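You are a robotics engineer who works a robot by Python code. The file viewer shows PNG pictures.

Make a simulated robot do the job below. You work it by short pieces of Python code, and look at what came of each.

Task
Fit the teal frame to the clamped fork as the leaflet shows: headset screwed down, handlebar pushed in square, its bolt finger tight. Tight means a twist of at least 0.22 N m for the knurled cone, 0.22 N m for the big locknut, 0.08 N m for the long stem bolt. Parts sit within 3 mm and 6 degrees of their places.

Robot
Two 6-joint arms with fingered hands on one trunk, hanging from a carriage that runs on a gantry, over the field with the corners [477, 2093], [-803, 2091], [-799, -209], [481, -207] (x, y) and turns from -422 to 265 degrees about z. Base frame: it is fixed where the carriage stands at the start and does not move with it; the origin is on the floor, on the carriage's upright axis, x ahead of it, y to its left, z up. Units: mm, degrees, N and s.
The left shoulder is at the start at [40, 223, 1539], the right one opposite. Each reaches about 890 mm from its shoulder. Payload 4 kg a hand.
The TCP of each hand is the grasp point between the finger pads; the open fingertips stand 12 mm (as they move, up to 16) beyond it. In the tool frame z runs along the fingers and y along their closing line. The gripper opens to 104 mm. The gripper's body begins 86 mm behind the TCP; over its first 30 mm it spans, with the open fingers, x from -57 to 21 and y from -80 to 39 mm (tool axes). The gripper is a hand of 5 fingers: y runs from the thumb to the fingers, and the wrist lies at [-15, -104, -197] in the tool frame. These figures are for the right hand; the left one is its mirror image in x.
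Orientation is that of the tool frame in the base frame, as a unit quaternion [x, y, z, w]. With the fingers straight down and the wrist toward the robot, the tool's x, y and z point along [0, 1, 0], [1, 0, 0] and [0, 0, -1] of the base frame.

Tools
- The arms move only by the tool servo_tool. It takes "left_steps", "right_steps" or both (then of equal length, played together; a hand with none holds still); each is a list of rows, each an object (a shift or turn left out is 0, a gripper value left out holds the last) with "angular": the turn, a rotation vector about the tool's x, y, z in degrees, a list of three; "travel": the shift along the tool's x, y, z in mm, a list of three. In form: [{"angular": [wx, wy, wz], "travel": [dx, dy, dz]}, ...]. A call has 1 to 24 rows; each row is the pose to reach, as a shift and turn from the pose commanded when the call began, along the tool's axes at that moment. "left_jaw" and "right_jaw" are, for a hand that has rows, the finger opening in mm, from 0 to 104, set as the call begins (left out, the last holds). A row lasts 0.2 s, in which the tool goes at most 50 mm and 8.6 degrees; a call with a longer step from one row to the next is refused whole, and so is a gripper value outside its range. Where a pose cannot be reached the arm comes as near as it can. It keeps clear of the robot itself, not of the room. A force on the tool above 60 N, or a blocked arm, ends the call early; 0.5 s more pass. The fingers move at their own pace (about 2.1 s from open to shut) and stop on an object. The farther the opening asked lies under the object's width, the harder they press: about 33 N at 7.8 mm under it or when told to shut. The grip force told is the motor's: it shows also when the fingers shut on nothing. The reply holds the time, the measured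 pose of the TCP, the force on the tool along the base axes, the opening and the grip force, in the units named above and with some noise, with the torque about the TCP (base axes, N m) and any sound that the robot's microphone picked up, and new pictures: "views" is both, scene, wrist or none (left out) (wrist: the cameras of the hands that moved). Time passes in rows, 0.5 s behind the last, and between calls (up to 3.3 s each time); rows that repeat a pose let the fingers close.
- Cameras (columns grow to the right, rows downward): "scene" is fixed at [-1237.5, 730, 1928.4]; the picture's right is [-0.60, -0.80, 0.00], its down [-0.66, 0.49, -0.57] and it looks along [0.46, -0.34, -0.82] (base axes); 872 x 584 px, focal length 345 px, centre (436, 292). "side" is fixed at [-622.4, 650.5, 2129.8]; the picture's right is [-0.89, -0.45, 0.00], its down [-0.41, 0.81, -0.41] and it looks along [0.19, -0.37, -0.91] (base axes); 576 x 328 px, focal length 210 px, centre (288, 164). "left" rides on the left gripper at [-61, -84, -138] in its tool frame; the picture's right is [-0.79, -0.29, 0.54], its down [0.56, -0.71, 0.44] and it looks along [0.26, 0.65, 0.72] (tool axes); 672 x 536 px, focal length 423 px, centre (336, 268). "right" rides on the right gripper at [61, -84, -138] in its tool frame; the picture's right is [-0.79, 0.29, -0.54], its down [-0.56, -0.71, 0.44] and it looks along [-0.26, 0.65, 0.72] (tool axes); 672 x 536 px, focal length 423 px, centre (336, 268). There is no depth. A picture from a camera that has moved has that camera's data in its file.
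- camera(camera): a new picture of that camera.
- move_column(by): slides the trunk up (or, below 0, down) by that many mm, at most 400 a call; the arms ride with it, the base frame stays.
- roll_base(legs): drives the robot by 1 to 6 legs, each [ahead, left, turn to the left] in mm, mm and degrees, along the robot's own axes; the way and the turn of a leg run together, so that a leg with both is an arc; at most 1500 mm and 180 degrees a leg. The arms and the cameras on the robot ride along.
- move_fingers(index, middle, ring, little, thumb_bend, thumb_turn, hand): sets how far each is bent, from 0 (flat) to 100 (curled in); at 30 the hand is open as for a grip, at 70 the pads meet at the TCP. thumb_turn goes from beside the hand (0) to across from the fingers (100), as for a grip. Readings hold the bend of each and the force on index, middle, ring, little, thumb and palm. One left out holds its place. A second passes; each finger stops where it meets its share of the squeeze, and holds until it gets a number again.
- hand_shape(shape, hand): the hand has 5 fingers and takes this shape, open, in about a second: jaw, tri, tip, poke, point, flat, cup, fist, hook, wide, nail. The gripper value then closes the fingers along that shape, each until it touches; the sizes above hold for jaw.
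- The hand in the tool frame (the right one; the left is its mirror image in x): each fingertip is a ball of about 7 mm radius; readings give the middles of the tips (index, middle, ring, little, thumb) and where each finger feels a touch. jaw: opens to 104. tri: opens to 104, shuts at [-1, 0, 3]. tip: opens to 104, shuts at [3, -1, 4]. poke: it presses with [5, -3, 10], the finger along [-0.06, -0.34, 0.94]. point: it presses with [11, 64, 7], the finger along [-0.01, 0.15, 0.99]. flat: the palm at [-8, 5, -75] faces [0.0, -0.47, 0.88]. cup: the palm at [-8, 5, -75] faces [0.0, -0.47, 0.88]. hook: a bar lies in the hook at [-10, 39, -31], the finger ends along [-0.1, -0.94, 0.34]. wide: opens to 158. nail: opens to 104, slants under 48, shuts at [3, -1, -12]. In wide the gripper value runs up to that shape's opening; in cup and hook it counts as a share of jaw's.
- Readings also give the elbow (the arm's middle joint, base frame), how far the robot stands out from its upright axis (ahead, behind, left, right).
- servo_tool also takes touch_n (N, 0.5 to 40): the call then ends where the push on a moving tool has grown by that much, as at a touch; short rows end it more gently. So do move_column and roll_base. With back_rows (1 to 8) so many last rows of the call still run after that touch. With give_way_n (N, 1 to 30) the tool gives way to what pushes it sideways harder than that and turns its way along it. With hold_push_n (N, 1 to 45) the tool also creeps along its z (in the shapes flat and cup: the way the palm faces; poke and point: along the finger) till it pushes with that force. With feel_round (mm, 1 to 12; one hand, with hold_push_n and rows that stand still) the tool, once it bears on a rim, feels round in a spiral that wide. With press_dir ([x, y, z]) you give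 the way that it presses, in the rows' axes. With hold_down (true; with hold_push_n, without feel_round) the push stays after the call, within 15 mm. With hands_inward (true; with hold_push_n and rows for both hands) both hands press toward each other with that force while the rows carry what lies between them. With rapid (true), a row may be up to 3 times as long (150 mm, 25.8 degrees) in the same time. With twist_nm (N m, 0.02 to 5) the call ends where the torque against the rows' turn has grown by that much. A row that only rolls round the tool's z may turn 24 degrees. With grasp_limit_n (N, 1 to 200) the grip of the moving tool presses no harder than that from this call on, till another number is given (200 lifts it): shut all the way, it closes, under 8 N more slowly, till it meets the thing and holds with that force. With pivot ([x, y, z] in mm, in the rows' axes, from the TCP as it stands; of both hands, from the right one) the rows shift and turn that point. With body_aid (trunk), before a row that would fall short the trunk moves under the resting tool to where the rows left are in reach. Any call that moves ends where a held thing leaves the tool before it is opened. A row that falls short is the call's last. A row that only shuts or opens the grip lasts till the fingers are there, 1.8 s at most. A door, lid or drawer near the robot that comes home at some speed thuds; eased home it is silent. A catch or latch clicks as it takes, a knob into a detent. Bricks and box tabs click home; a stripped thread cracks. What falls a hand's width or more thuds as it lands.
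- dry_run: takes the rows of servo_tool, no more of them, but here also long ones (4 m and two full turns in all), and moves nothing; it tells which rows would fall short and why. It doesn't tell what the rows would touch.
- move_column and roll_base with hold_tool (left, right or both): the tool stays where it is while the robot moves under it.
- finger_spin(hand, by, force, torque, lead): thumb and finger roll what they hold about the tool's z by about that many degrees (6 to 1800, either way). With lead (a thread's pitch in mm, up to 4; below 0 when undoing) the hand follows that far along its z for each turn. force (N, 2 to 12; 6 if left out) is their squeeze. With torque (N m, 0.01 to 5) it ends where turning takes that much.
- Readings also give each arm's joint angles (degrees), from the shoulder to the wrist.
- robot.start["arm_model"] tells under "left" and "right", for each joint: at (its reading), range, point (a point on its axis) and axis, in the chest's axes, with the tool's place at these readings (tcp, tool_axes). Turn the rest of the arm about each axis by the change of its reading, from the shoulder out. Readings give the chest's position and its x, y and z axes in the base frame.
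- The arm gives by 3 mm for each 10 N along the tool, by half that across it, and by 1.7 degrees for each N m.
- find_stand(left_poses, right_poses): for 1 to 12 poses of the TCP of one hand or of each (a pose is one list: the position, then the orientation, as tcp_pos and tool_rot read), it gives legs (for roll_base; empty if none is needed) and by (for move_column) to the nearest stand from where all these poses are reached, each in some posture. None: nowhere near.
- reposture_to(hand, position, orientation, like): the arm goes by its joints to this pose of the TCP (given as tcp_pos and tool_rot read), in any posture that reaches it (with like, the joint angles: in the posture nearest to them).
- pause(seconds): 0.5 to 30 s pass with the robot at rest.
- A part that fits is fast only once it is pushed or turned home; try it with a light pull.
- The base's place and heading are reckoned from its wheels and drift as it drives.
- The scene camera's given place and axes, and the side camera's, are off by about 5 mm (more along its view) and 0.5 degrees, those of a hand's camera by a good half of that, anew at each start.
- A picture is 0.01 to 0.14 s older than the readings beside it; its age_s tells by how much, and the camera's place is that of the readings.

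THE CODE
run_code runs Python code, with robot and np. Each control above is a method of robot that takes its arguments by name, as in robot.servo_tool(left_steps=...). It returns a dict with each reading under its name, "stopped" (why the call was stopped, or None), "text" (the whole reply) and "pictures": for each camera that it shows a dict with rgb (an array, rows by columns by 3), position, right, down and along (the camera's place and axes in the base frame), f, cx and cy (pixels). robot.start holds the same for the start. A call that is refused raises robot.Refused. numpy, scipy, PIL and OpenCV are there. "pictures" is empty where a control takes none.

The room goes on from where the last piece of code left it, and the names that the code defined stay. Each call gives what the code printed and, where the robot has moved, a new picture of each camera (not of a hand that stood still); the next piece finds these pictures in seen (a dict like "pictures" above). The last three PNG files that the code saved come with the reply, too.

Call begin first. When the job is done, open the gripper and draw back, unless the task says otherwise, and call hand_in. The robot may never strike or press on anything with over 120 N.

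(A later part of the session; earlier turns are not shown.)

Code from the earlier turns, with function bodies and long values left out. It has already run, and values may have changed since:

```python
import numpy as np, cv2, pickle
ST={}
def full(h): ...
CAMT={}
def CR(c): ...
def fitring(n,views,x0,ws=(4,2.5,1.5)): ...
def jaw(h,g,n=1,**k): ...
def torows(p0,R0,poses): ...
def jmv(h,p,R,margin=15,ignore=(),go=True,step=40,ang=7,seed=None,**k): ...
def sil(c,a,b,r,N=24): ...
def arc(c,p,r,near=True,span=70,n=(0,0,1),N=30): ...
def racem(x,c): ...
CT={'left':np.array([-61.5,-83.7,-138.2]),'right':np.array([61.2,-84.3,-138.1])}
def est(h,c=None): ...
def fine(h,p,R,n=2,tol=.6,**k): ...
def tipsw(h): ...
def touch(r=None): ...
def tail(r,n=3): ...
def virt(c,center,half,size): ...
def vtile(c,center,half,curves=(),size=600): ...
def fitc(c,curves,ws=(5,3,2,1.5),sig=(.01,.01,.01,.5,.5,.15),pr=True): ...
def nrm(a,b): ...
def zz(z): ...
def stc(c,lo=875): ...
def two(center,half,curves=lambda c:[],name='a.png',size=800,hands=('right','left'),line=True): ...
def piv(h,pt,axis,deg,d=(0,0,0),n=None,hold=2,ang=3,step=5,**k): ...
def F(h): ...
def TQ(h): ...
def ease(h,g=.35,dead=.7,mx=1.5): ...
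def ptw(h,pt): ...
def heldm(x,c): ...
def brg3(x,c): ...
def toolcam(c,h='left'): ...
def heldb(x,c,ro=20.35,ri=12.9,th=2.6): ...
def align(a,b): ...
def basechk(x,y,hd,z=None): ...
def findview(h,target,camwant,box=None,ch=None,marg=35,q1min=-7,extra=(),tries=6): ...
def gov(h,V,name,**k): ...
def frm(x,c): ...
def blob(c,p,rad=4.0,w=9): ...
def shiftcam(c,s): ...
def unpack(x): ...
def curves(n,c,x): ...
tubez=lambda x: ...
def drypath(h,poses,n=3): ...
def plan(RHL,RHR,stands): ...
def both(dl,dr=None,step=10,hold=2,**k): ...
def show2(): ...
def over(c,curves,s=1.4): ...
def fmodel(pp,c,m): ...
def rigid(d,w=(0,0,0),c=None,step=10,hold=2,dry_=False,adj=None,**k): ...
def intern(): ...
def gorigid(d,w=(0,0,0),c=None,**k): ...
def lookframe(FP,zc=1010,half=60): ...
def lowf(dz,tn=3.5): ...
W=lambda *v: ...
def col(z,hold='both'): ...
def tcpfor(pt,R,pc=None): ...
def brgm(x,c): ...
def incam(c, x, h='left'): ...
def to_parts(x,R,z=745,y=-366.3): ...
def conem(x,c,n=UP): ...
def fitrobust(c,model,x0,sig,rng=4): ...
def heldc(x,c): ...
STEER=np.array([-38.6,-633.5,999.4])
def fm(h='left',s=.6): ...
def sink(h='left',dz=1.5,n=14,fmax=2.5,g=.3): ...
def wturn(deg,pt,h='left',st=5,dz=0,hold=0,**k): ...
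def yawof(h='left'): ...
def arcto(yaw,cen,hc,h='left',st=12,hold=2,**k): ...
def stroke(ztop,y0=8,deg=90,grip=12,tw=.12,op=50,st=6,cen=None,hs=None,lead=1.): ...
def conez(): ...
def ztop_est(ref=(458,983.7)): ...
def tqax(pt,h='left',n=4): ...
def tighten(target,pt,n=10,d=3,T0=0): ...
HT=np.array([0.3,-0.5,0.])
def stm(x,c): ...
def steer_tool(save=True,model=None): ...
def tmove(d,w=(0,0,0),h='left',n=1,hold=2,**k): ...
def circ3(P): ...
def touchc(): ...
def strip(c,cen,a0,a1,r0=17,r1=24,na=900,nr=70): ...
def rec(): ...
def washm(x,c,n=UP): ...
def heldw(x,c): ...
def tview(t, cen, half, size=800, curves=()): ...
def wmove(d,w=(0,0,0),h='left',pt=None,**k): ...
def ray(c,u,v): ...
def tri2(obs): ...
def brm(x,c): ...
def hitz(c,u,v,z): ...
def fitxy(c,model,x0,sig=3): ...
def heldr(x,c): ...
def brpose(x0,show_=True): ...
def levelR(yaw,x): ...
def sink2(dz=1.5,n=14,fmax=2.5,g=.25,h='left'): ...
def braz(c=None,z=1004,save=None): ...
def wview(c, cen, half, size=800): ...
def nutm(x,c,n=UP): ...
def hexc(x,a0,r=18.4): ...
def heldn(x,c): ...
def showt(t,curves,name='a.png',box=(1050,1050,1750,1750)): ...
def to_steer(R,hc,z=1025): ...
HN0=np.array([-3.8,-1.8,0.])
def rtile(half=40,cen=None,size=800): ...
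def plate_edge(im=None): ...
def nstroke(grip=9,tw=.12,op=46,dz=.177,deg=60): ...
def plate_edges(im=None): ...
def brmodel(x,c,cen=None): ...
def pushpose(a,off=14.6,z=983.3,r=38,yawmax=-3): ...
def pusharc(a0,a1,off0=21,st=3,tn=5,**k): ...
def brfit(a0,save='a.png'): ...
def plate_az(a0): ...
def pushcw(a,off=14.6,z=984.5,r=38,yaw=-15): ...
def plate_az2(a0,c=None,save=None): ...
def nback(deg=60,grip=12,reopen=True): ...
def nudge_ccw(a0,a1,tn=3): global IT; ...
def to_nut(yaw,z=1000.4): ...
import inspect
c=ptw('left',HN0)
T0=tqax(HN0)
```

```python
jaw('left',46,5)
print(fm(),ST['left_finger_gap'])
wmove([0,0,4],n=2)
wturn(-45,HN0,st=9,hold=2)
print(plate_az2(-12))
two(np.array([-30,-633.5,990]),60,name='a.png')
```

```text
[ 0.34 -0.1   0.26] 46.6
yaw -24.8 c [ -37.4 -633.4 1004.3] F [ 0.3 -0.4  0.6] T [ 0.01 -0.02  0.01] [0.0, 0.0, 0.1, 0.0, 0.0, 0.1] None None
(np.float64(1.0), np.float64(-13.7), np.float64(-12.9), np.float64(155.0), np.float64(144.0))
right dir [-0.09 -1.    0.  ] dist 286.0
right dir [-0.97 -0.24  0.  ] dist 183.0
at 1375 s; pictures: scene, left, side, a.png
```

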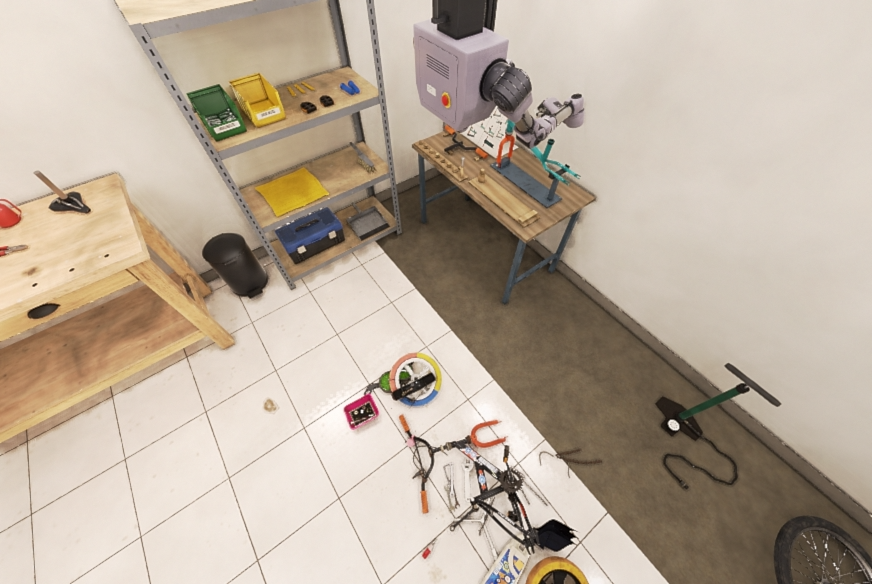

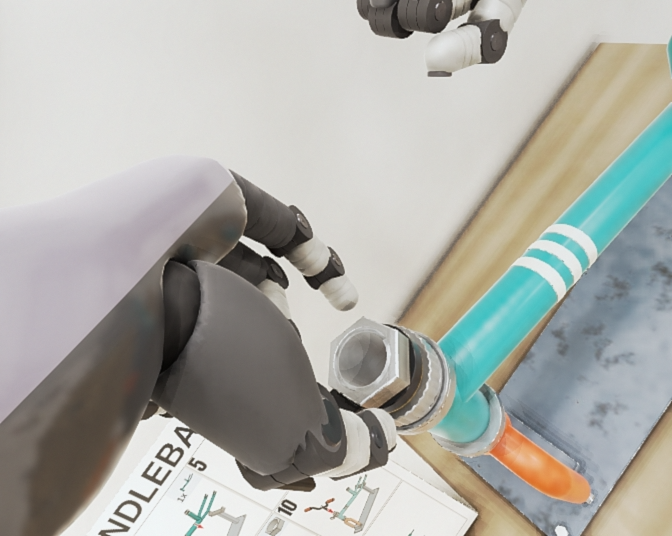

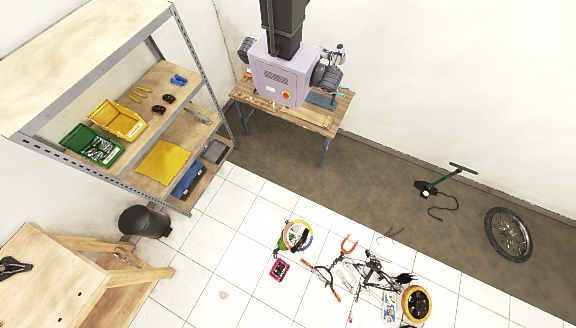

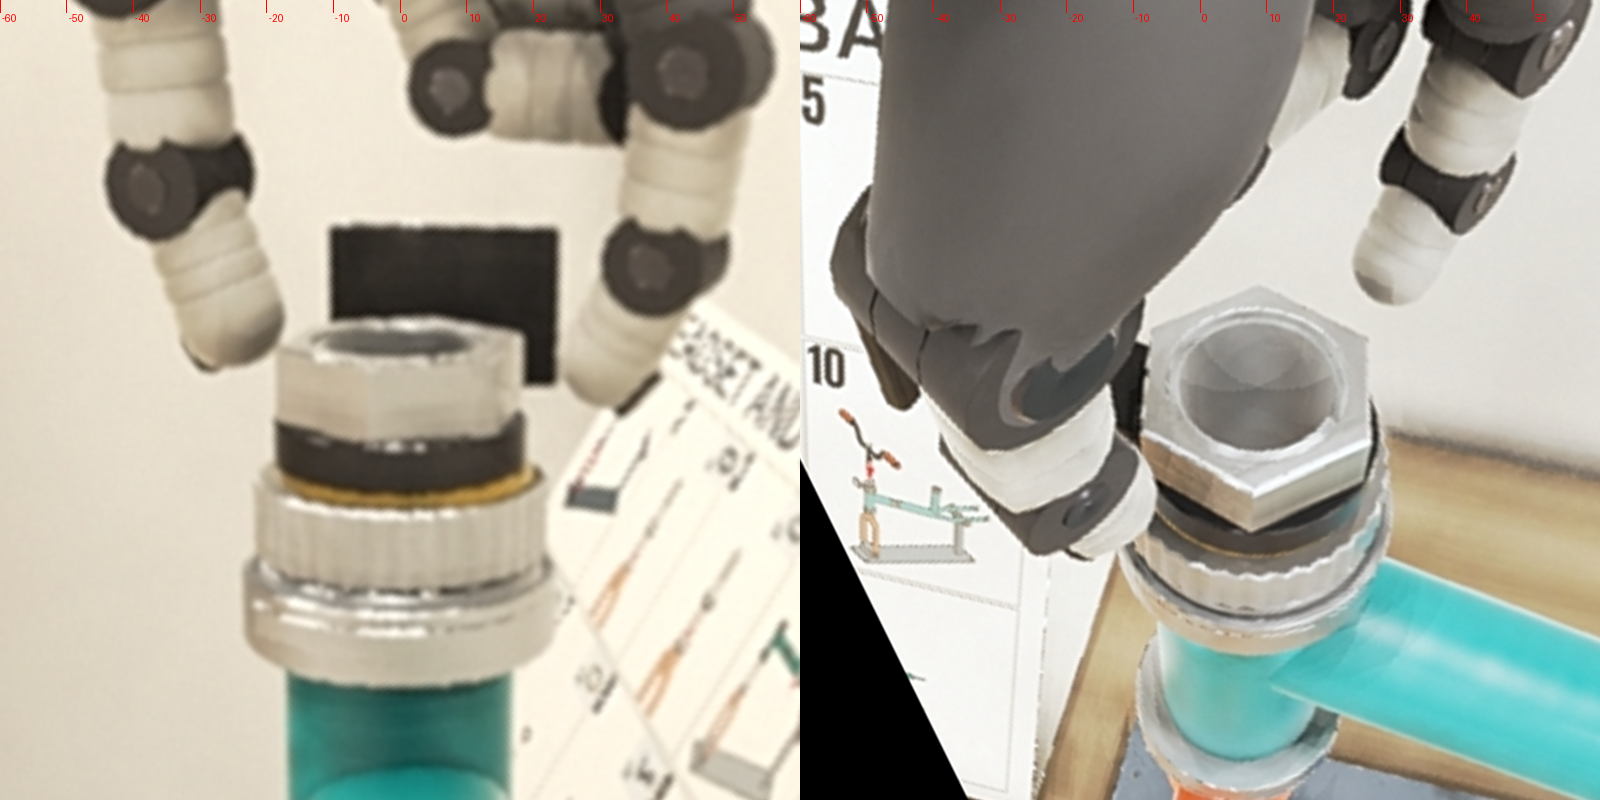

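```python
import dis
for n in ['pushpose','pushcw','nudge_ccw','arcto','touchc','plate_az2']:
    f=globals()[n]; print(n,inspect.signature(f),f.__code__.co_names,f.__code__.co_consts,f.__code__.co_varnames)
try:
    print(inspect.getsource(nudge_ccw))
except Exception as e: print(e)
def brief(f):
    s=[]
    for i in dis.get_instructions(f):
        if i.opname.startswith(('LOAD_GLOBAL','LOAD_FAST','LOAD_CONST','LOAD_ATTR','LOAD_METHOD','LOAD_DEREF')): s.append(str(i.argval))
        elif i.opname.startswith('STORE'): s.append('->'+str(i.argval)+';')
        elif i.opname.startswith('BINARY_OP') or i.opname.startswith('COMPARE'): s.append(i.argrepr)
        elif i.opname.startswith('CALL'): s.append('()')
        elif i.opname.startswith('UNARY_NEG'): s.append('neg')
        elif i.opname.startswith('POP_TOP'): s.append(';')
        elif i.opname.startswith('BINARY_'): s.append(i.opname[7:10])
    print(f.__name__,':',' '.join(s))
brief(nudge_ccw); brief(pushpose); brief(pushcw)
```

```text
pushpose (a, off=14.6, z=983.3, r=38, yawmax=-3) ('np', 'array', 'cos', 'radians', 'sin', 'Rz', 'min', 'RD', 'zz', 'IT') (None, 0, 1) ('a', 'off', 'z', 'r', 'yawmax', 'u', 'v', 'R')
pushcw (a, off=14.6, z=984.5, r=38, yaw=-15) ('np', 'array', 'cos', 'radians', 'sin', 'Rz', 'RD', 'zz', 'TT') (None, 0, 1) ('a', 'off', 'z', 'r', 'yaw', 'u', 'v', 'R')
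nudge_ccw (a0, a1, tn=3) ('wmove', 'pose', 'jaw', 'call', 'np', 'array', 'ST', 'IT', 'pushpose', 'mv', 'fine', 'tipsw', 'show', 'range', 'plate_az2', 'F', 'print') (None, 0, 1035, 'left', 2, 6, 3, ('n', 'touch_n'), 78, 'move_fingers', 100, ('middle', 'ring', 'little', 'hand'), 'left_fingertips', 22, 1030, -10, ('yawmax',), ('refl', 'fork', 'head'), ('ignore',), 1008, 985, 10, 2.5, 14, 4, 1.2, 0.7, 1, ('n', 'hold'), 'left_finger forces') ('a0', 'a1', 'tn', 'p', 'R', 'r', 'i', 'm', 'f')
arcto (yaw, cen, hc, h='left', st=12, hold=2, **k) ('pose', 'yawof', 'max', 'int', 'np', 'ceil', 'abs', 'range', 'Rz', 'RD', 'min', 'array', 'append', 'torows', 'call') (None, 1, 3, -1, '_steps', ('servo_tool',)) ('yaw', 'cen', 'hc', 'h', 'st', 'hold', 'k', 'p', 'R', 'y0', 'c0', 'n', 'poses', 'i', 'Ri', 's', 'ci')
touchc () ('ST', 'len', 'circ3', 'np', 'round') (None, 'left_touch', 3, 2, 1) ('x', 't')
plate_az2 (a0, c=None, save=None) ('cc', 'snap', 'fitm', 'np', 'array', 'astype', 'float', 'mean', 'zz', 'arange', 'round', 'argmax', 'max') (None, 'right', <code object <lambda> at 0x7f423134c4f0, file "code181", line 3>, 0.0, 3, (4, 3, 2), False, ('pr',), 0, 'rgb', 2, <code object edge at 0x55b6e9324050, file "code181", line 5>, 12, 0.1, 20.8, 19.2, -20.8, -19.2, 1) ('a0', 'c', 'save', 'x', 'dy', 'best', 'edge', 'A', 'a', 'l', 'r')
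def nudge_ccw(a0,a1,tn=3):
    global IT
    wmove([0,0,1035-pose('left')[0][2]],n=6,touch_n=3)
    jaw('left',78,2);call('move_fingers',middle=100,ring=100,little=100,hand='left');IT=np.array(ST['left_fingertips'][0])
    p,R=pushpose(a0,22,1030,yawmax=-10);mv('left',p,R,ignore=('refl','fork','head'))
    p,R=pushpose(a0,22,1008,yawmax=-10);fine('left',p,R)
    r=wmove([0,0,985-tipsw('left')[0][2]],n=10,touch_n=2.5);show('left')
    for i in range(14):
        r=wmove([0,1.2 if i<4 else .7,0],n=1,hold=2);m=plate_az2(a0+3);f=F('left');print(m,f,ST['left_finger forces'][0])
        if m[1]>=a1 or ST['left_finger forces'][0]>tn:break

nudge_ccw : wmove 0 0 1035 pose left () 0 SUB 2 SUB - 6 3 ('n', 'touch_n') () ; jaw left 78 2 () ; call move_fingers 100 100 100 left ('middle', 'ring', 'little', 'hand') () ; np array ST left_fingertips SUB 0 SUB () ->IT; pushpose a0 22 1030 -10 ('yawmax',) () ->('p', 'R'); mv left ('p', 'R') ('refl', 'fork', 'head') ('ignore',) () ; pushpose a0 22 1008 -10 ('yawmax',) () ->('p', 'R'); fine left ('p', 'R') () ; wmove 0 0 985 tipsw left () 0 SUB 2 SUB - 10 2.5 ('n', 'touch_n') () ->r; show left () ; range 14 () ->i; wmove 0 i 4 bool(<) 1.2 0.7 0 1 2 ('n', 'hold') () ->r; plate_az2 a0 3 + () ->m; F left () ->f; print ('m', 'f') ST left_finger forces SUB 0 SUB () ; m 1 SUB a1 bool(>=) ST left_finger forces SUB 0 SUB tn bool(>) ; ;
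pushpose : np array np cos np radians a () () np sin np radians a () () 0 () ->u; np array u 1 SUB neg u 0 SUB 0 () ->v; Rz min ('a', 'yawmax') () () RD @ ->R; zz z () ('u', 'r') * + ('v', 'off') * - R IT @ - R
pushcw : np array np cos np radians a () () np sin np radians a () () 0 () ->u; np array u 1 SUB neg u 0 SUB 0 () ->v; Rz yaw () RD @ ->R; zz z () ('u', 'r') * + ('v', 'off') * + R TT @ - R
at 1375 s; pictures: none, as the robot has not moved
```

```python
for n in ['call','jaw','mv','jmv','fine','findview','lookpose','camat','clear','fk','ik','chest','snap','cc','fitm','vtile','piv','rel']:
    brief(globals()[n])
print(CT,CAMT)
```

```text
e () pose h () ->('p0', 'R0'); fk h q0 () ->('a', 'A'); ->('_', 'p0'); a - ->dp; Rot from_matrix ('R0', 'A') T @ () as_rotvec () ->dw; dp dw h q0 q1 <code object at at 0x7f4231dd3280, file "<string>", line 12> ->at; np linspace 0 1 41 () ->ts; ts t ->t; at t () ; ->PP; ->t; range 40 () i ->i; max np linalg norm PP i 1 + SUB 0 SUB PP i SUB 0 SUB - () step / np degrees Rot from_matrix PP i 1 + SUB 1 SUB PP i SUB 1 SUB T @ () magnitude () () ang / abs q1 q0 - () max () 40 / 12 / () ; ->ds; ->i; np r_ 0 np cumsum ds () SUB ->cs; max 1 int np ceil cs -1 SUB () () () ->n; np interp np linspace 0 cs -1 SUB n 1 + () 1 None SLI cs ts () ->tt; tt t ->t; at t () ; ->poses; ->t; ->m; ts 2 None 2 SUB ->t; clear h q0 q1 q0 - t * + () items () ->kk; ->v; kk m v 0 SUB m kk SUB 0 SUB bool(<) v m kk ->None; ; ; m items () kk v ->kk; ->v; v 0 SUB 45 bool(<) kk round v 0 SUB () v 1 SUB ; ->near; ->kk; ->v; n 24 bool(<=) poses np linspace 0 n 1 - 24 () astype int () i ->i; poses i SUB ; ->i; ->sub; robot dry_run () h _steps + torows ('p0', 'R0') sub () () text SUB split 
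 () 0 SUB ->t; fall short t ; any ignore margin <code object <genexpr> at 0x7f4231bdd240, file "<string>", line 24> m items () () () ->bad; bad go near print jmv h p round 0 () q q1 round 0 () near short t t  zmin round min <code object <genexpr> at 0x7f4231363830, file "<string>", line 25> PP () () () () ; bad go RuntimeError move not made () go poses dict k () ->kk; torows ('p0', 'R0') poses None 24 SLI () kk h _steps + ->None; call ('servo_tool',) kk () ->r; r stopped SUB print STOP r stopped SUB () ; r poses None 24 SLI -1 SUB ->('p0', 'R0'); poses 24 None SLI ->poses; poses r ; ->t; ; ->i; ; ->t; ; ->v; ->kk; ; ->i;
fine : range n () ->i; est h () ->('a', 'A'); np array p () a - ->e; np degrees Rot from_matrix ('R', 'A') T @ () magnitude () () ->ea; np linalg norm e () tol bool(<) ea 0.4 bool(<) ; mkrows ('a', 'A') ('p', 'R') 20 5 () ->('rows', 'rows'); rows -1 SUB + ('k', 'h') _steps + ->None; call ('servo_tool',) k () ->r; r stopped SUB print STOP r stopped SUB () ; ; ; est h () ->('a', 'A'); print fine err a np array p () - np degrees Rot from_matrix ('A', 'R') T @ () as_rotvec () () () ; ('a', 'A')
findview : np array target float () ->target; np array camwant float () ->camwant; ch ; chest () ->ch; None ->best; box ; h left bool(==) (440, 620, 90, 400) (50, 230, 90, 400) ->box; np array -60 q1min 15 -120 -108 -150 () ->lo; np array (100, 70, 138, 120, -18, 150) () ->hi; np random default_rng 0 () ->rng; box camwant ch extra h marg target <code object f at 0x55b6e8e78320, file "<string>", line 6> ->f; range tries () ->i; np clip np array i 0 bool(==) ST h _joint angles + SUB SEED h SUB () IDX SUB i 1 bool(>) rng normal 6 ('size',) () 25 * 0 + lo 1 + hi 1 - () ->x0; least_squares ('f', 'x0') ('lo', 'hi') 30 ('bounds', 'max_nfev') () ->s; best s cost best cost bool(<)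 s ->best; ; np zeros 7 () ->q; best x q IDX ->None; fk h q ch () ->p; ->R; ->_; camat h p R () ->c; print view h q q round 0 () cam c position SUB round 0 () uv proj c target () round 0 () tcp p round 0 () z R None None 2 SUB () ; p R list q ()
lookpose : camat h np zeros 3 () R () ->c; ray ('c', 'u') v () ->('o', 'd'); np array target float () ('d', 'dist') * - o -
camat : CAMT h SUB ->c; dict ('p', 'R') c position SUB @ + ('R', 'c') right SUB @ ('R', 'c') down SUB @ ('R', 'c') along SUB @ c f SUB c cx SUB c cy SUB ('position', 'right', 'down', 'along', 'f', 'cx', 'cy') ()
clear : spheres ('h', 'q') ch () ->P; ->r; ->o; OBS items () ->k; ->('a', 'b'); ->rad; segd P ('a', 'b') () r - rad - ('o', 'k') ->None; ; P r <code object box at 0x7f423276f9f0, file "<string>", line 19> ->box; box (-560, -865, 0) (455, -320, 658) () o table ->None; P None None 1 SUB 885 + r - o wall ->None; box (425, -160, 0) (900, 750, 1560) () o shelf ->None; np array (0, -650, 655.0) () ->a; np array (0, -815, 922.0) () ->b; P copy () ->PP; P None None 0 SUB np clip P None None 0 SUB 45 440 () - PP None None 0 ->None; segd ('PP', 'a') b () r - o leaf ->None; o items () k v ->('k', 'v'); ('k', 'v') min () int v argmin () () ; ->v; ->k; ; ->v; ->k;
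fk : AM h SUB ->m; np eye 3 () ->R; np zeros 3 () ->t; ->pts; range 7 () ->i; np array m point SUB i SUB () ->('p', 'pts'); append ('R', 'p') @ t + () ; rodr m axis SUB i SUB ('q', 'i') SUB m at SUB i SUB - () ->('Ri', 't'); ('R', 'p') ('Ri', 'p') @ - @ + ->('t', 'R'); Ri @ ->R; ; ch ; chest () ->('c', 'C'); ('c', 'C') R np array m tcp SUB () @ t + @ + ('C', 'R') @ np array m tool_axes SUB () T @ np array pts x ->('x', 'c'); ('C', 'x') @ + ; ->x; () ; ->x;
ik : q0 ST h _joint angles + SUB ->q0; np array AM h SUB range SUB () IDX SUB ->rg; ch ; chest () ->ch; R ch h p <code object f at 0x7f4237086f70, file "<string>", line 22> ->f; np clip np array q0 float () IDX SUB rg None None 0 SUB 1.01 + rg None None 1 SUB 1.01 - () ->x0; least_squares ('f', 'x0') rg None None 0 SUB 1 + rg None None 1 SUB 1 - 40 0.0001 0.0001 ('bounds', 'max_nfev', 'xtol', 'ftol') () ->s; np zeros 7 () ->('q', 's'); x q IDX ->None; q np linalg norm s fun ()
chest : np array ST chest position SUB float () np array ST chest axes SUB float () T
snap : dict cam h () () ->c; pose h () c tcp ->None; c R ->None; ('h', 'c') hand ->None; np array ST h _fingertips + SUB () c tips ->None; name c KEEP name ->None; c
cc : isinstance n str () KEEP n SUB n ->c; corr c HE h ; c get hand left () SUB ()
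fitm : np array x0 float () ->('x', 'x'); copy () ->x0; np array sig float () ->sig; ws ->w; cs c P ->c; model ('x', 'c') () P ->P; edges ('c', 'P') w np linalg norm P 0 SUB P -1 SUB - () 2.5 np linalg norm P 0 SUB P 1 SUB - () * < () ; ->P; ; ->P; ->c; ->E; E cs model sig x0 <code object fun at 0x7f4231bc0b70, file "<string>", line 33> ->fun; least_squares ('fun', 'x') cauchy 0.6 ('loss', 'f_scale') () ->('s', 's'); x ->x; ; pr print fit x res round np median abs s fun len x () None SLI () () 2 () len s fun () () ; x ; ->P; ; ->P; ->c;
vtile : virt ('c', 'center') ('half', 'size') () ->v; <code object <lambda> at 0x7f423134c290, file "<string>", line 7> ->K; K c () CR c () T @ CR v () @ np linalg inv K v () () @ ->H; Image fromarray cv2 warpPerspective c rgb SUB ('H', 'size') size cv2 INTER_CUBIC cv2 WARP_INVERSE_MAP | ('flags',) () () ->im; ImageDraw Draw im () ->d; ((255, 0, 0), (0, 90, 255), (0, 200, 0), (255, 0, 255), (0, 220, 220), (255, 140, 0)) ->cols; enumerate curves () ->('k', 'P'); proj ('v', 'P') () ->('x', 'y'); d ellipse x 1 - y 1 - x 1 + y 1 + ('cols', 'k') 6 % SUB ('fill',) () ; ; ; ('v', 'im') ->v; im
piv : pose h () ->('p0', 'R0'); ('p0', 'R0') np array pt float () @ + ->c; np array axis float () np linalg norm axis () / ->axis; np array d float () ->d; n ; max 1 int np ceil abs deg () ang / () () int np ceil np linalg norm d () step / () () () ->n; ->poses; range 1 n 1 + () ->i; rodr ('axis', 'deg') i * n / () R0 @ ->('R', 'poses'); append ('c', 'd') i * n / + R np array pt float () @ - R () ; ; torows ('p0', 'R0') ('poses', 'poses') -1 SUB hold * + () ('k', 'h') _steps + ->None; call ('servo_tool',) k () ->r; r stopped SUB print STOP r stopped SUB None 110 SLI () ; r
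rel : pose h () ->('p0', 'R0'); mkrows ('p0', 'R0') p0 np array d float () + Rot from_rotvec w True ('degrees',) () as_matrix () R0 @ ('step', 'ang') () ->rows; ('rows', 'rows') -1 SUB hold * + ->rows; len rows () 24 bool(<=) len rows () () ('rows', 'k') h _steps + ->None; jaw ('jaw', 'k') h _jaw + ->None; call ('servo_tool',) k () ->r; r stopped SUB print STOP r stopped SUB () ; r
{'left': array([ -61.5,  -83.7, -138.2]), 'right': array([  61.2,  -84.3, -138.1])} {'left': {'position': array([ -61.18,  -83.78, -138.3 ]), 'right': array([-0.79, -0.29,  0.54]), 'down': array([ 0.56, -0.7 ,  0.44]), 'along': array([0.26, 0.65, 0.72]), 'f': 422.7, 'cx': 336.0, 'cy': 268.0}, 'right': {'position': array([  61.1,  -85.1, -137.9]), 'right': array([-0.79,  0.29, -0.54]), 'down': array([-0.56, -0.71,  0.44]), 'along': array([-0.26,  0.65,  0.72]), 'f': 422.7, 'cx': 336.0, 'cy': 268.0}}
at 1375 s; pictures: none, as the robot has not moved
```

```python
nudge_ccw(-13.3,1.0)
```

```text
mv left [  14. -622. 1034.] q [ 16.  -0.   0. 114.   8. -94. -10.] ikerr 0.0 {'fork': (33, 0), 'refl': (20, 0)} 
fine err [ 0.39 -1.41  0.47] [-0.02 -0.14 -0.27]
left p [  12.8 -622.2  988.1] F [-0.2  0.   0.6] T [ 0.01 -0.05  0.04] gap 77.6 grip 0.0 ff [0.0, 0.1, 0.0, 0.1, 0.0, 0.0] stop None
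(np.float64(1.1), np.float64(-13.7), np.float64(-9.7), np.float64(142.0), np.float64(89.0)) [ 0.3 -1.3 -0.4] 0.0
(np.float64(1.1), np.float64(-13.7), np.float64(-7.5), np.float64(145.0), np.float64(97.0)) [-1.  -0.2  0.4] 0.1
(np.float64(1.0), np.float64(-13.7), np.float64(-5.9), np.float64(152.0), np.float64(87.0)) [-0.1 -0.3 -1.1] 0.1
(np.float64(1.1), np.float64(-13.7), np.float64(-4.3), np.float64(155.0), np.float64(122.0)) [-0.2  0.2 -0.5] 0.1
(np.float64(1.1), np.float64(-13.7), np.float64(-4.3), np.float64(150.0), np.float64(116.0)) [-0.5  0.6 -0.6] 0.0
(np.float64(1.1), np.float64(-13.7), np.float64(-4.3), np.float64(150.0), np.float64(115.0)) [ 0.   0.  -0.1] 0.1
(np.float64(1.0), np.float64(-13.7), np.float64(-2.7), np.float64(148.0), np.float64(111.0)) [0.  0.  0.1] 0.1
(np.float64(1.1), np.float64(-13.7), np.float64(-1.6), np.float64(148.0), np.float64(113.0)) [ 0.8 -0.3  0.6] 0.1
(np.float64(1.0), np.float64(-13.6), np.float64(-1.1), np.float64(148.0), np.float64(122.0)) [ 0.  -0.8  0. ] 0.0
(np.float64(1.1), np.float64(-13.7), np.float64(-0.2), np.float64(148.0), np.float64(103.0)) [0.7 0.3 0.8] 0.1
(np.float64(1.1), np.float64(-13.7), np.float64(0.4), np.float64(150.0), np.float64(115.0)) [-0.9  0.3 -0.2] 0.1
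(np.float64(1.0), np.float64(-13.7), np.float64(0.9), np.float64(146.0), np.float64(100.0)) [-0.4 -0.8  0.1] 0.4
(np.float64(1.0), np.float64(-13.7), np.float64(0.8), np.float64(145.0), np.float64(102.0)) [0.  0.1 0.4] 0.4
(np.float64(1.0), np.float64(-13.6), np.float64(1.6), np.float64(152.0), np.float64(112.0)) [-0.1 -0.2 -0.6] 0.9
at 1394 s; pictures: scene, left, side
```

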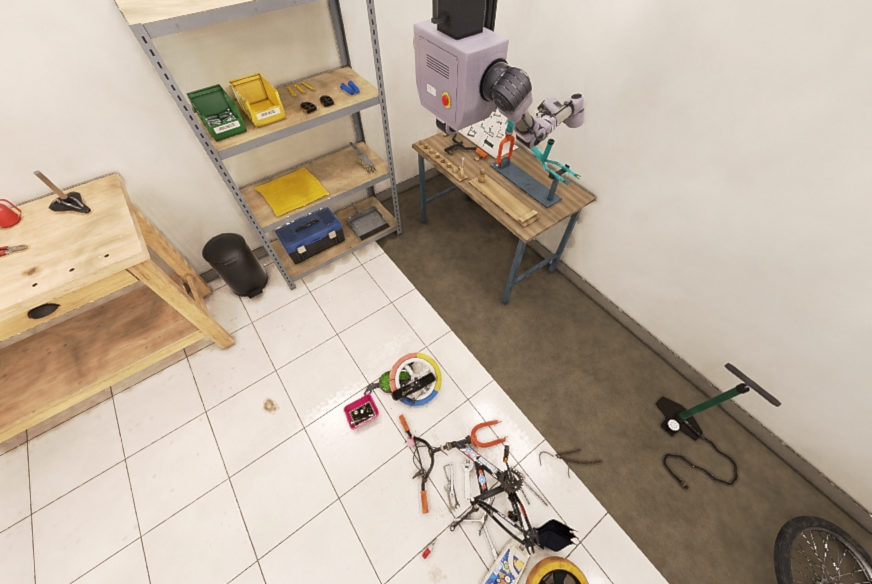

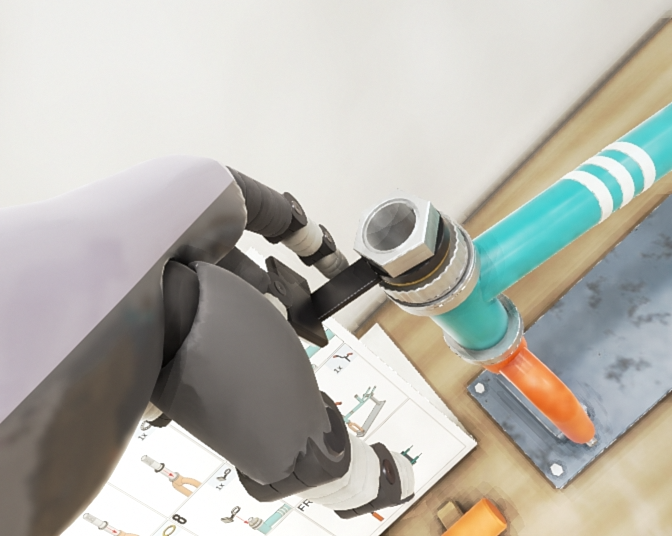

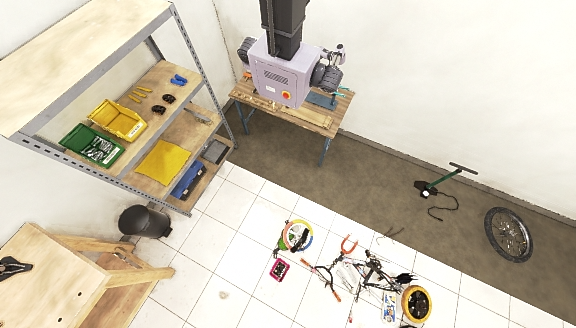

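```python
for i in range(14):
    r=wmove([0,.7,0],n=1,hold=2);m=plate_az2(-6);f=F('left');print(m[1],f,ST['left_finger forces'][0])
    if m[1]>=1.5 or ST['left_finger forces'][0]>3:break
two(np.array([-30,-633.5,990]),60,name='a.png')
```

```text
-13.5 [ 0.2 -1.9  0.2] 1.2
-13.5 [ 0.  -2.1 -0.3] 1.3
-13.5 [ 1.  -2.7 -0.6] 1.7
-13.5 [ 1.  -2.9 -0.1] 2.1
-13.5 [ 0.9 -2.7  0. ] 2.1
-13.5 [ 0.2 -2.8 -0.8] 2.5
-13.5 [ 0.1 -3.  -0.2] 2.8
-13.3 [ 0.2 -3.7 -1.1] 3.3
right dir [-0.09 -1.    0.  ] dist 286.0
right dir [-1.    0.02  0.  ] dist 183.0
at 1399 s; pictures: scene, left, side, a.png
```

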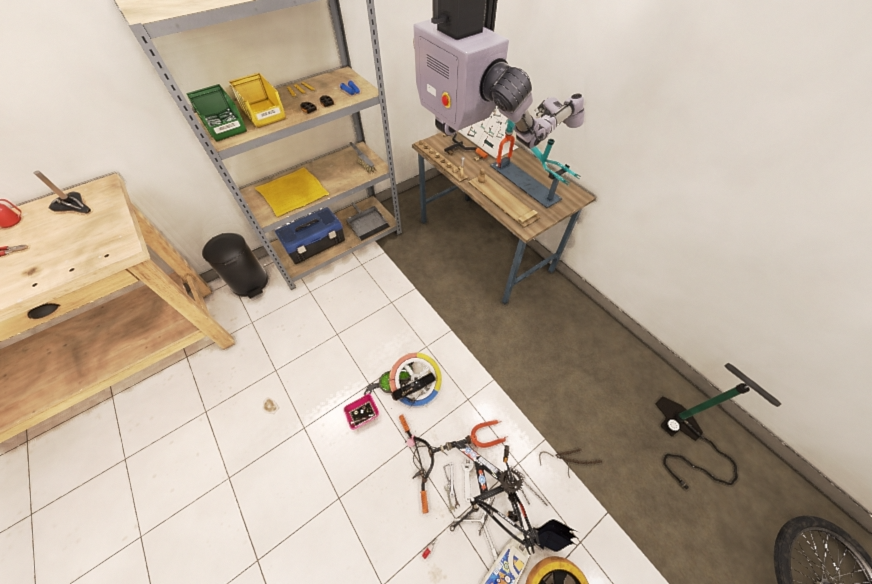

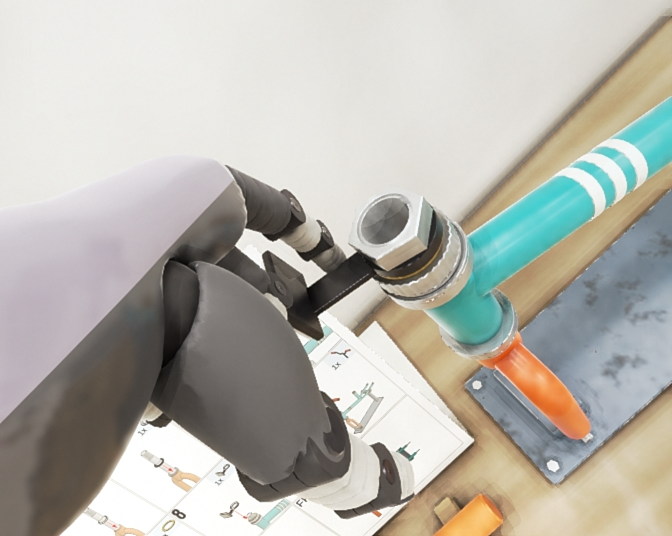

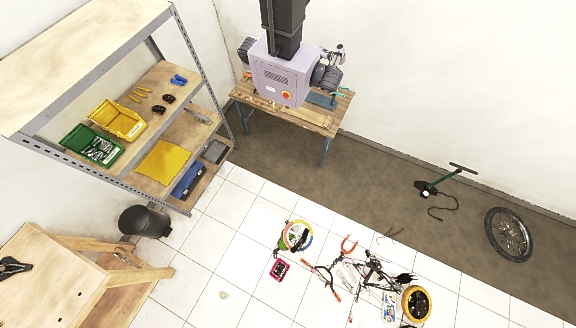

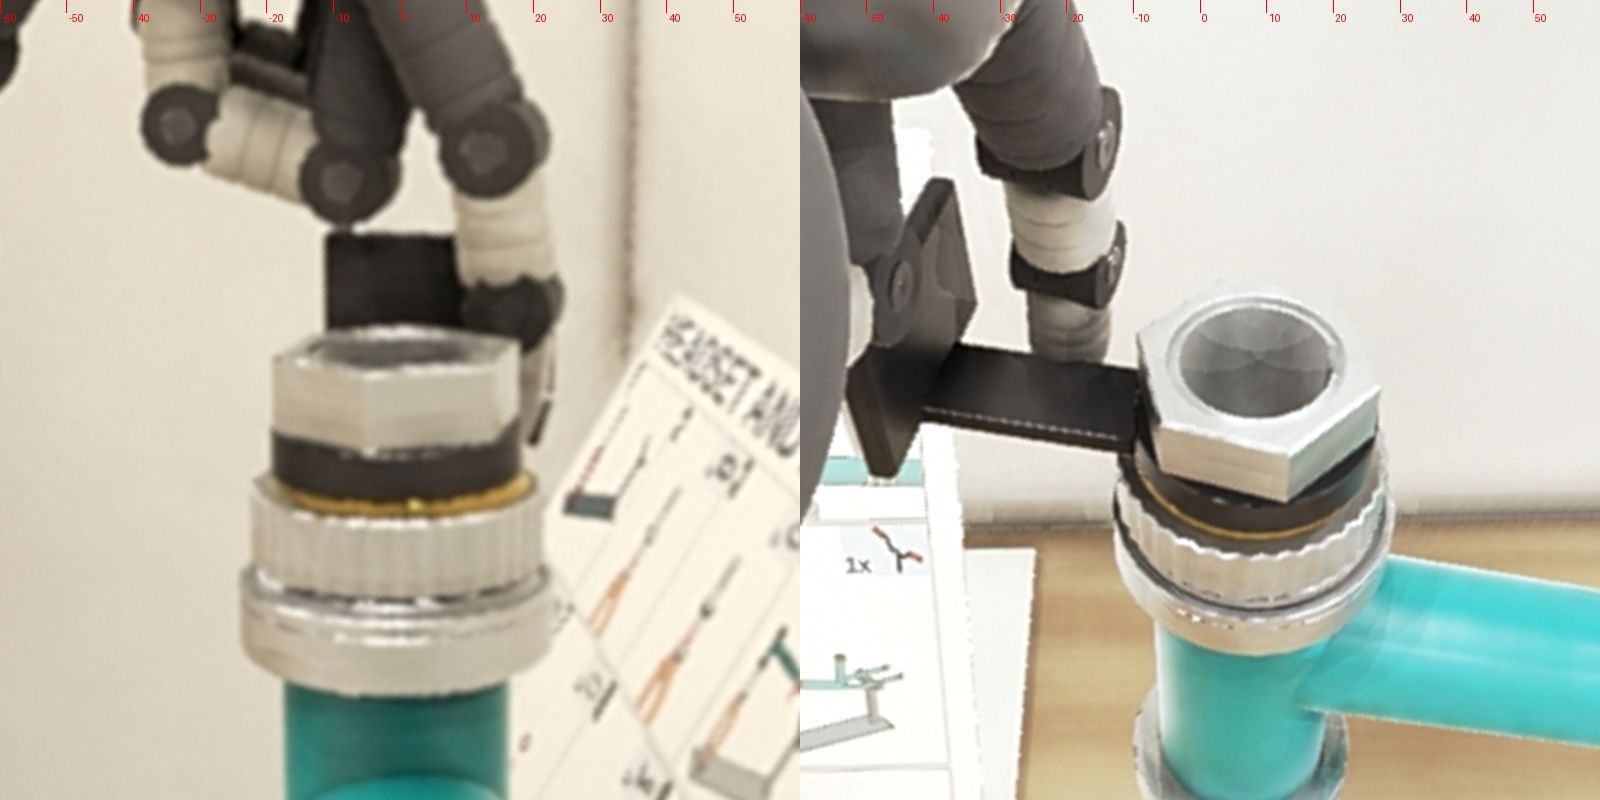

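```python
wmove([0,-10,0],n=3)
to_nut(-71,1001.0)
print(ptw('left',HN0))
jaw('left',10,4,grasp_limit_n=8);print(fm(),ST['left_finger_gap'],ST['left_touch'])
for k in range(12):
    r=wturn(-5,HN0,st=2.5,dz=-.015,hold=2);m=plate_az2(-6);print('    ',[float(v) for v in m],ST['left_finger_gap'])
two(np.array([-30,-633.5,990]),60,name='a.png')
```

```text
mv left [ -36. -636. 1035.] q [ 19.  -8.   0. 110.   4. -94. -18.] ikerr 0.0 {'fork': (26, 0), 'head': (42, 0), 'refl': (21, 0)} 
mv left [ -39. -638. 1012.] q [  28.    4.    0.   96.   40. -106.  -55.] ikerr 0.0 {'fork': (14, 4), 'head': (25, 4), 'refl': (5, 4)} 
fine err [ 1.23 -0.65  0.34] [-0.22  0.14  0.12]
[ -37.24 -634.02 1001.67]
[ 0.1  -0.08  0.05] 28.2 [[-7.6, 14.3, 3.6], None, None, None, [-0.3, -17.8, 3.7]]
yaw -66.2 c [ -37.6 -632.4 1001.8] F [-1.3  1.3  0. ] T [-0.01  0.   -0.08] [7.3, 0.1, 0.1, 0.0, 6.2, 0.0] None None
     [0.2, -6.7, -13.2, 62.0, 52.0] 27.6
yaw -61.6 c [ -37.  -634.3 1001. ] F [-2.1  0.  -0.7] T [ 0.    0.04 -0.1 ] [8.3, 0.1, 0.0, 0.1, 7.3, 0.0] None None
     [0.1, -4.3, 5.9, 62.0, 106.0] 27.3
yaw -56.4 c [ -37.2 -634.1 1001.1] F [0.8 0.1 0.3] T [ 0.01 -0.01 -0.11] [7.5, 0.0, 0.0, 0.0, 7.7, 0.0] None None
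     [0.2, -2.0, 3.0, 63.0, 112.0] 27.0
yaw -51.3 c [ -37.8 -634.1 1001. ] F [ 0.8 -0.3 -0.1] T [ 0.   -0.03 -0.09] [7.4, 0.1, 0.1, 0.0, 8.0, 0.0] None None
     [0.2, 2.3, -0.8, 62.0, 90.0] 27.0
yaw -46.2 c [ -37.3 -634.6 1001.8] F [ 0.6 -1.1  0. ] T [ 0.01  0.02 -0.12] [7.5, 0.1, 0.0, 0.1, 7.8, 0.0] None None
     [0.1, -17.8, -4.8, 104.0, 64.0] 26.8
yaw -41.3 c [ -35.8 -633.1 1001.8] F [-0.8 -2.5 -0.1] T [-0.02 -0.01 -0.09] [8.4, 0.0, 0.1, 0.0, 7.1, 0.0] None None
     [0.7, -15.5, -7.1, 107.0, 50.0] 26.8
yaw -36.5 c [ -36.1 -633.1 1001.8] F [ 2.9 -1.1  0. ] T [-0.03 -0.02 -0.09] [7.1, 0.0, 0.1, 0.0, 8.0, 0.0] None None
     [0.7, -13.7, -9.9, 104.0, 44.0] 26.9
yaw -31.2 c [ -35.9 -633.  1001.7] F [ 1.9 -1.3  0. ] T [ 0.02  0.   -0.04] [7.3, 0.2, 0.0, 0.0, 7.9, 0.1] None None
     [0.7, -13.0, -13.0, 166.0, 37.0] 26.9
yaw -26.3 c [ -36.7 -634.  1000.7] F [ 0.  -0.1  0.4] T [-0.01  0.01 -0.05] [7.1, 0.0, 0.0, 0.0, 7.5, 0.1] None None
     [0.7, -13.0, -15.7, 171.0, 26.0] 27.9
yaw -21.2 c [ -37.  -634.1 1000.6] F [ 0.9 -0.1  0.5] T [-0.01  0.02 -0.07] [7.3, 0.0, 0.1, 0.0, 7.7, 0.0] None None
     [0.7, -12.9, -10.3, 158.0, 17.0] 27.9
yaw -16.2 c [ -36.8 -634.2 1000.9] F [1.8 0.8 0.9] T [-0.01 -0.05 -0.05] [6.4, 0.1, 0.0, 0.0, 8.0, 0.0] None None
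     [0.7, -12.9, -11.7, 155.0, 36.0] 27.9
yaw -11.3 c [ -37.  -633.4 1001.4] F [ 1.7  1.1 -1. ] T [ 0.   -0.01 -0.02] [6.3, 0.0, 0.1, 0.1, 8.2, 0.0] None None
     [-0.0, -13.0, -12.1, 156.0, 94.0] 27.9
right dir [-0.09 -1.    0.  ] dist 286.0
right dir [-0.89 -0.45  0.  ] dist 182.0
at 1424 s; pictures: scene, left, side, a.png
```

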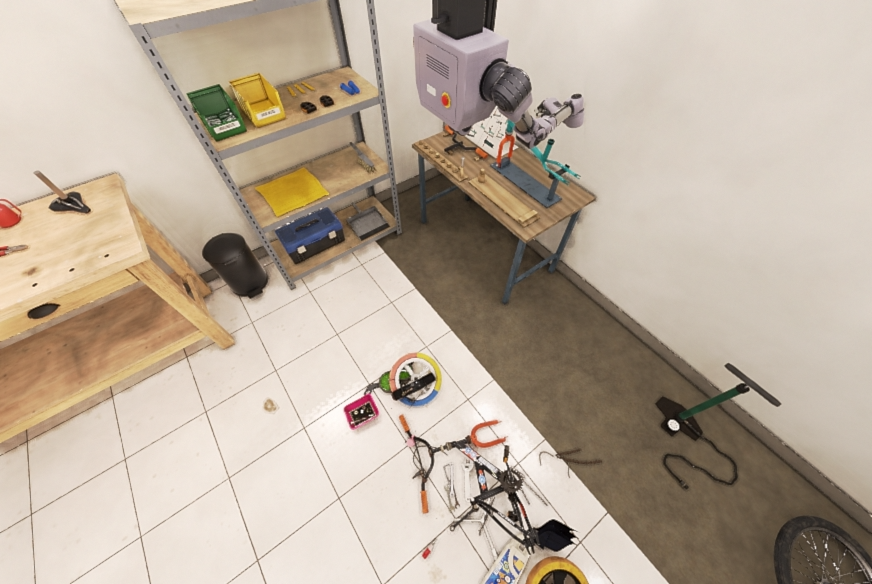

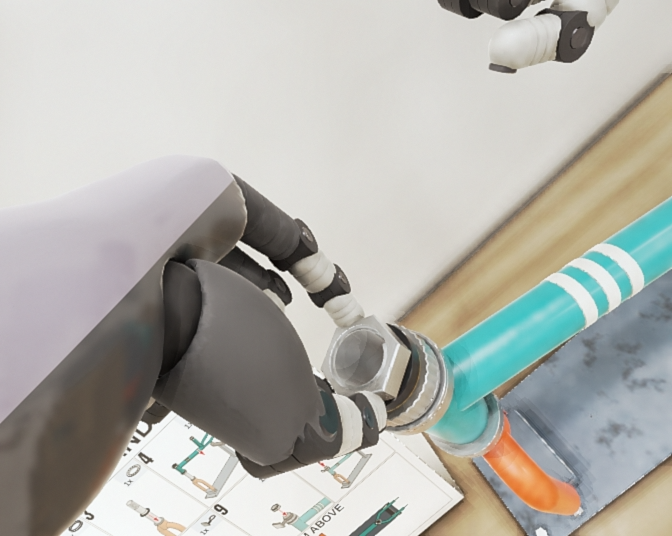

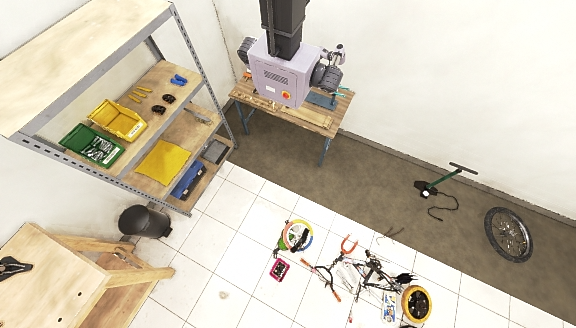

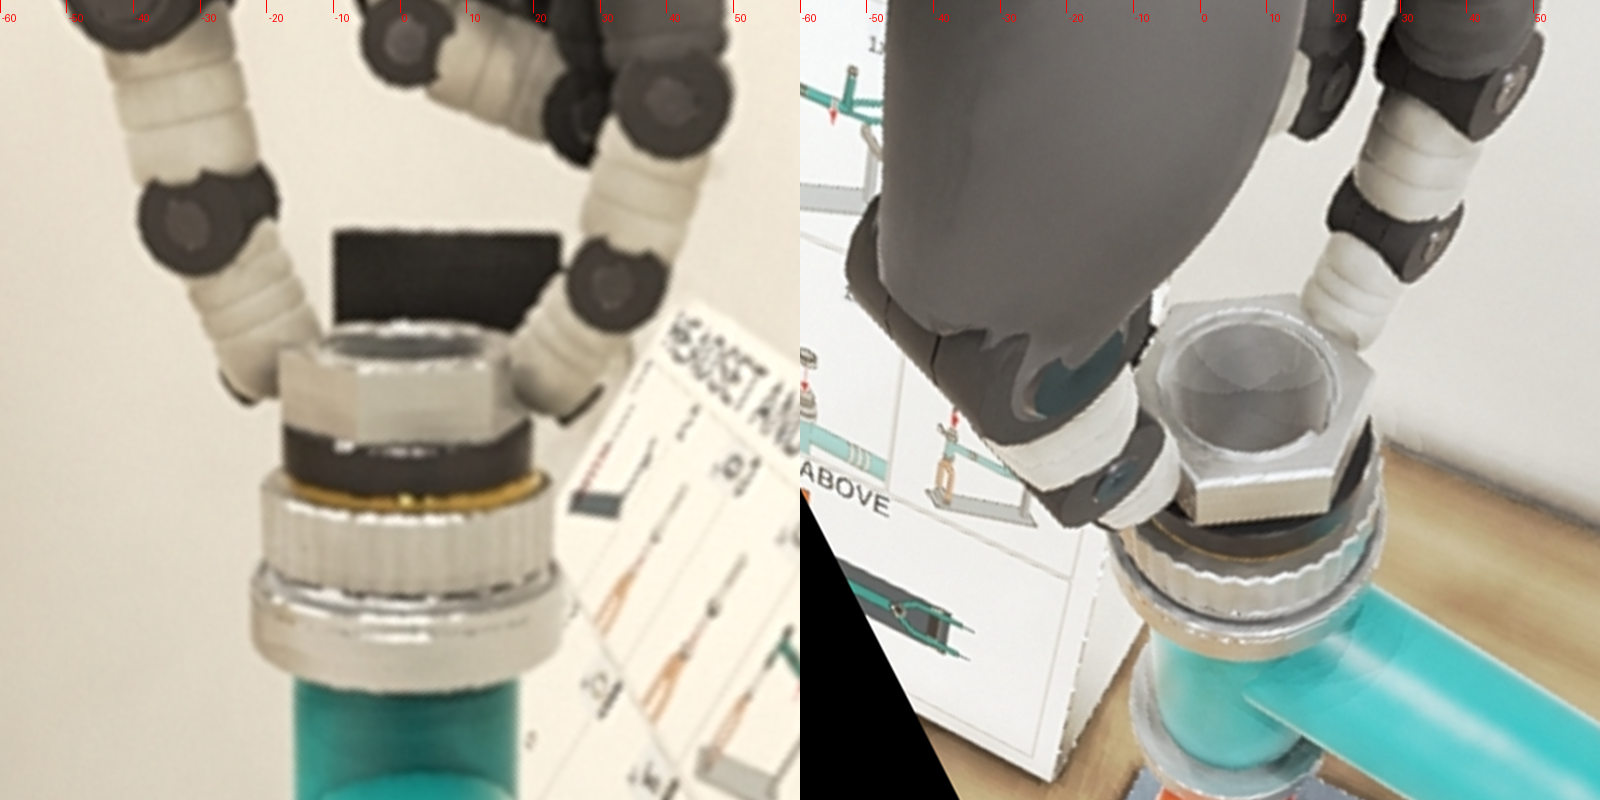

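```python
jaw('left',46,4)
nudge_ccw(-13.3,0.5)
for i in range(20):
    m=plate_az2(-4)
    if m[1]>=0.8 or ST['left_finger forces'][0]>2.5:break
    r=wmove([0,.7,0],n=1,hold=2);f=F('left');print(m[1],f,ST['left_finger forces'][0])
wmove([0,-6,0],n=2)
print(plate_az2(0))
two(np.array([-30,-633.5,990]),60,name='a.png')
```

```text
mv left [  13. -622. 1034.] q [ 16.  -1.   0. 114.   7. -94. -10.] ikerr 0.0 {'fork': (29, 0), 'head': (40, 0), 'refl': (20, 0)} 
fine err [-1.29 -1.02  1.61] [-0.2  -0.27  0.27]
left p [  12.9 -621.4  988.6] F [ 0.4  0.  -0.4] T [-0.01 -0.04  0.01] gap 77.3 grip 0.1 ff [0.0, 0.0, 0.0, 0.0, 0.0, 0.1] stop None
(np.float64(-0.2), np.float64(-13.0), np.float64(-7.1), np.float64(147.0), np.float64(104.0)) [ 0.2  0.  -0.1] 0.0
(np.float64(-0.1), np.float64(-13.0), np.float64(-7.1), np.float64(150.0), np.float64(109.0)) [-0.3 -1.2 -0.1] 0.0
(np.float64(-0.2), np.float64(-13.0), np.float64(-5.8), np.float64(145.0), np.float64(88.0)) [-0.6  1.2 -0.2] 0.1
(np.float64(-0.1), np.float64(-13.1), np.float64(-3.8), np.float64(161.0), np.float64(126.0)) [ 0.1 -0.5  0.7] 0.0
(np.float64(-0.1), np.float64(-13.0), np.float64(-3.8), np.float64(152.0), np.float64(121.0)) [-0.8  0.4  0.4] 0.0
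(np.float64(-0.2), np.float64(-13.0), np.float64(-2.2), np.float64(144.0), np.float64(109.0)) [ 0.  -0.5  0.1] 0.1
(np.float64(-0.1), np.float64(-13.1), np.float64(-1.1), np.float64(140.0), np.float64(114.0)) [0.  0.2 0. ] 0.1
(np.float64(-0.1), np.float64(-13.1), np.float64(-0.6), np.float64(167.0), np.float64(121.0)) [-0.1  0.2 -0.1] 0.0
(np.float64(-0.1), np.float64(-13.0), np.float64(-0.7), np.float64(151.0), np.float64(110.0)) [ 0.  -0.4  0.3] 0.0
(np.float64(-0.1), np.float64(-13.1), np.float64(0.4), np.float64(144.0), np.float64(103.0)) [-0.1 -0.9 -0.2] 0.1
(np.float64(-0.1), np.float64(-12.9), np.float64(1.5), np.float64(148.0), np.float64(110.0)) [ 0.6 -0.4  0.6] 0.4
(np.float64(-0.1), np.float64(-12.9), np.float64(1.4), np.float64(160.0), np.float64(116.0)) [ 1.  -1.2 -0.5] 0.3
(np.float64(-0.0), np.float64(-12.8), np.float64(1.6), np.float64(140.0), np.float64(68.0)) [-0.7 -1.4  0. ] 0.8
(np.float64(-0.1), np.float64(-12.8), np.float64(1.6), np.float64(148.0), np.float64(69.0)) [ 0.8 -1.5  0.5] 0.8
-12.8 [-0.4 -1.6  0.2] 1.3
-12.6 [-0.5 -1.2  0.5] 1.4
-12.6 [ 1.1 -2.   0.5] 1.8
-12.3 [ 0.2 -2.3 -0.4] 1.9
-11.7 [ 0.2 -2.3 -0.4] 1.9
-10.8 [ 1.1 -2.2  0.1] 2.1
-9.8 [ 0.8 -2.3 -0.7] 2.2
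-8.1 [ 0.7 -2.6 -0.4] 2.4
-6.8 [-0.3 -2.2 -0.2] 2.5
-5.5 [ 1.  -1.6  0.3] 2.5
-5.4 [ 0.8 -3.1  0.8] 2.3
-4.5 [ 0.6 -3.   0.5] 2.6
(np.float64(-0.0), np.float64(-4.1), np.float64(7.0), np.float64(149.0), np.float64(126.0))
right dir [-0.09 -1.    0.  ] dist 285.0
right dir [-1.    0.01  0.  ] dist 183.0
at 1455 s; pictures: scene, left, side, a.png
```

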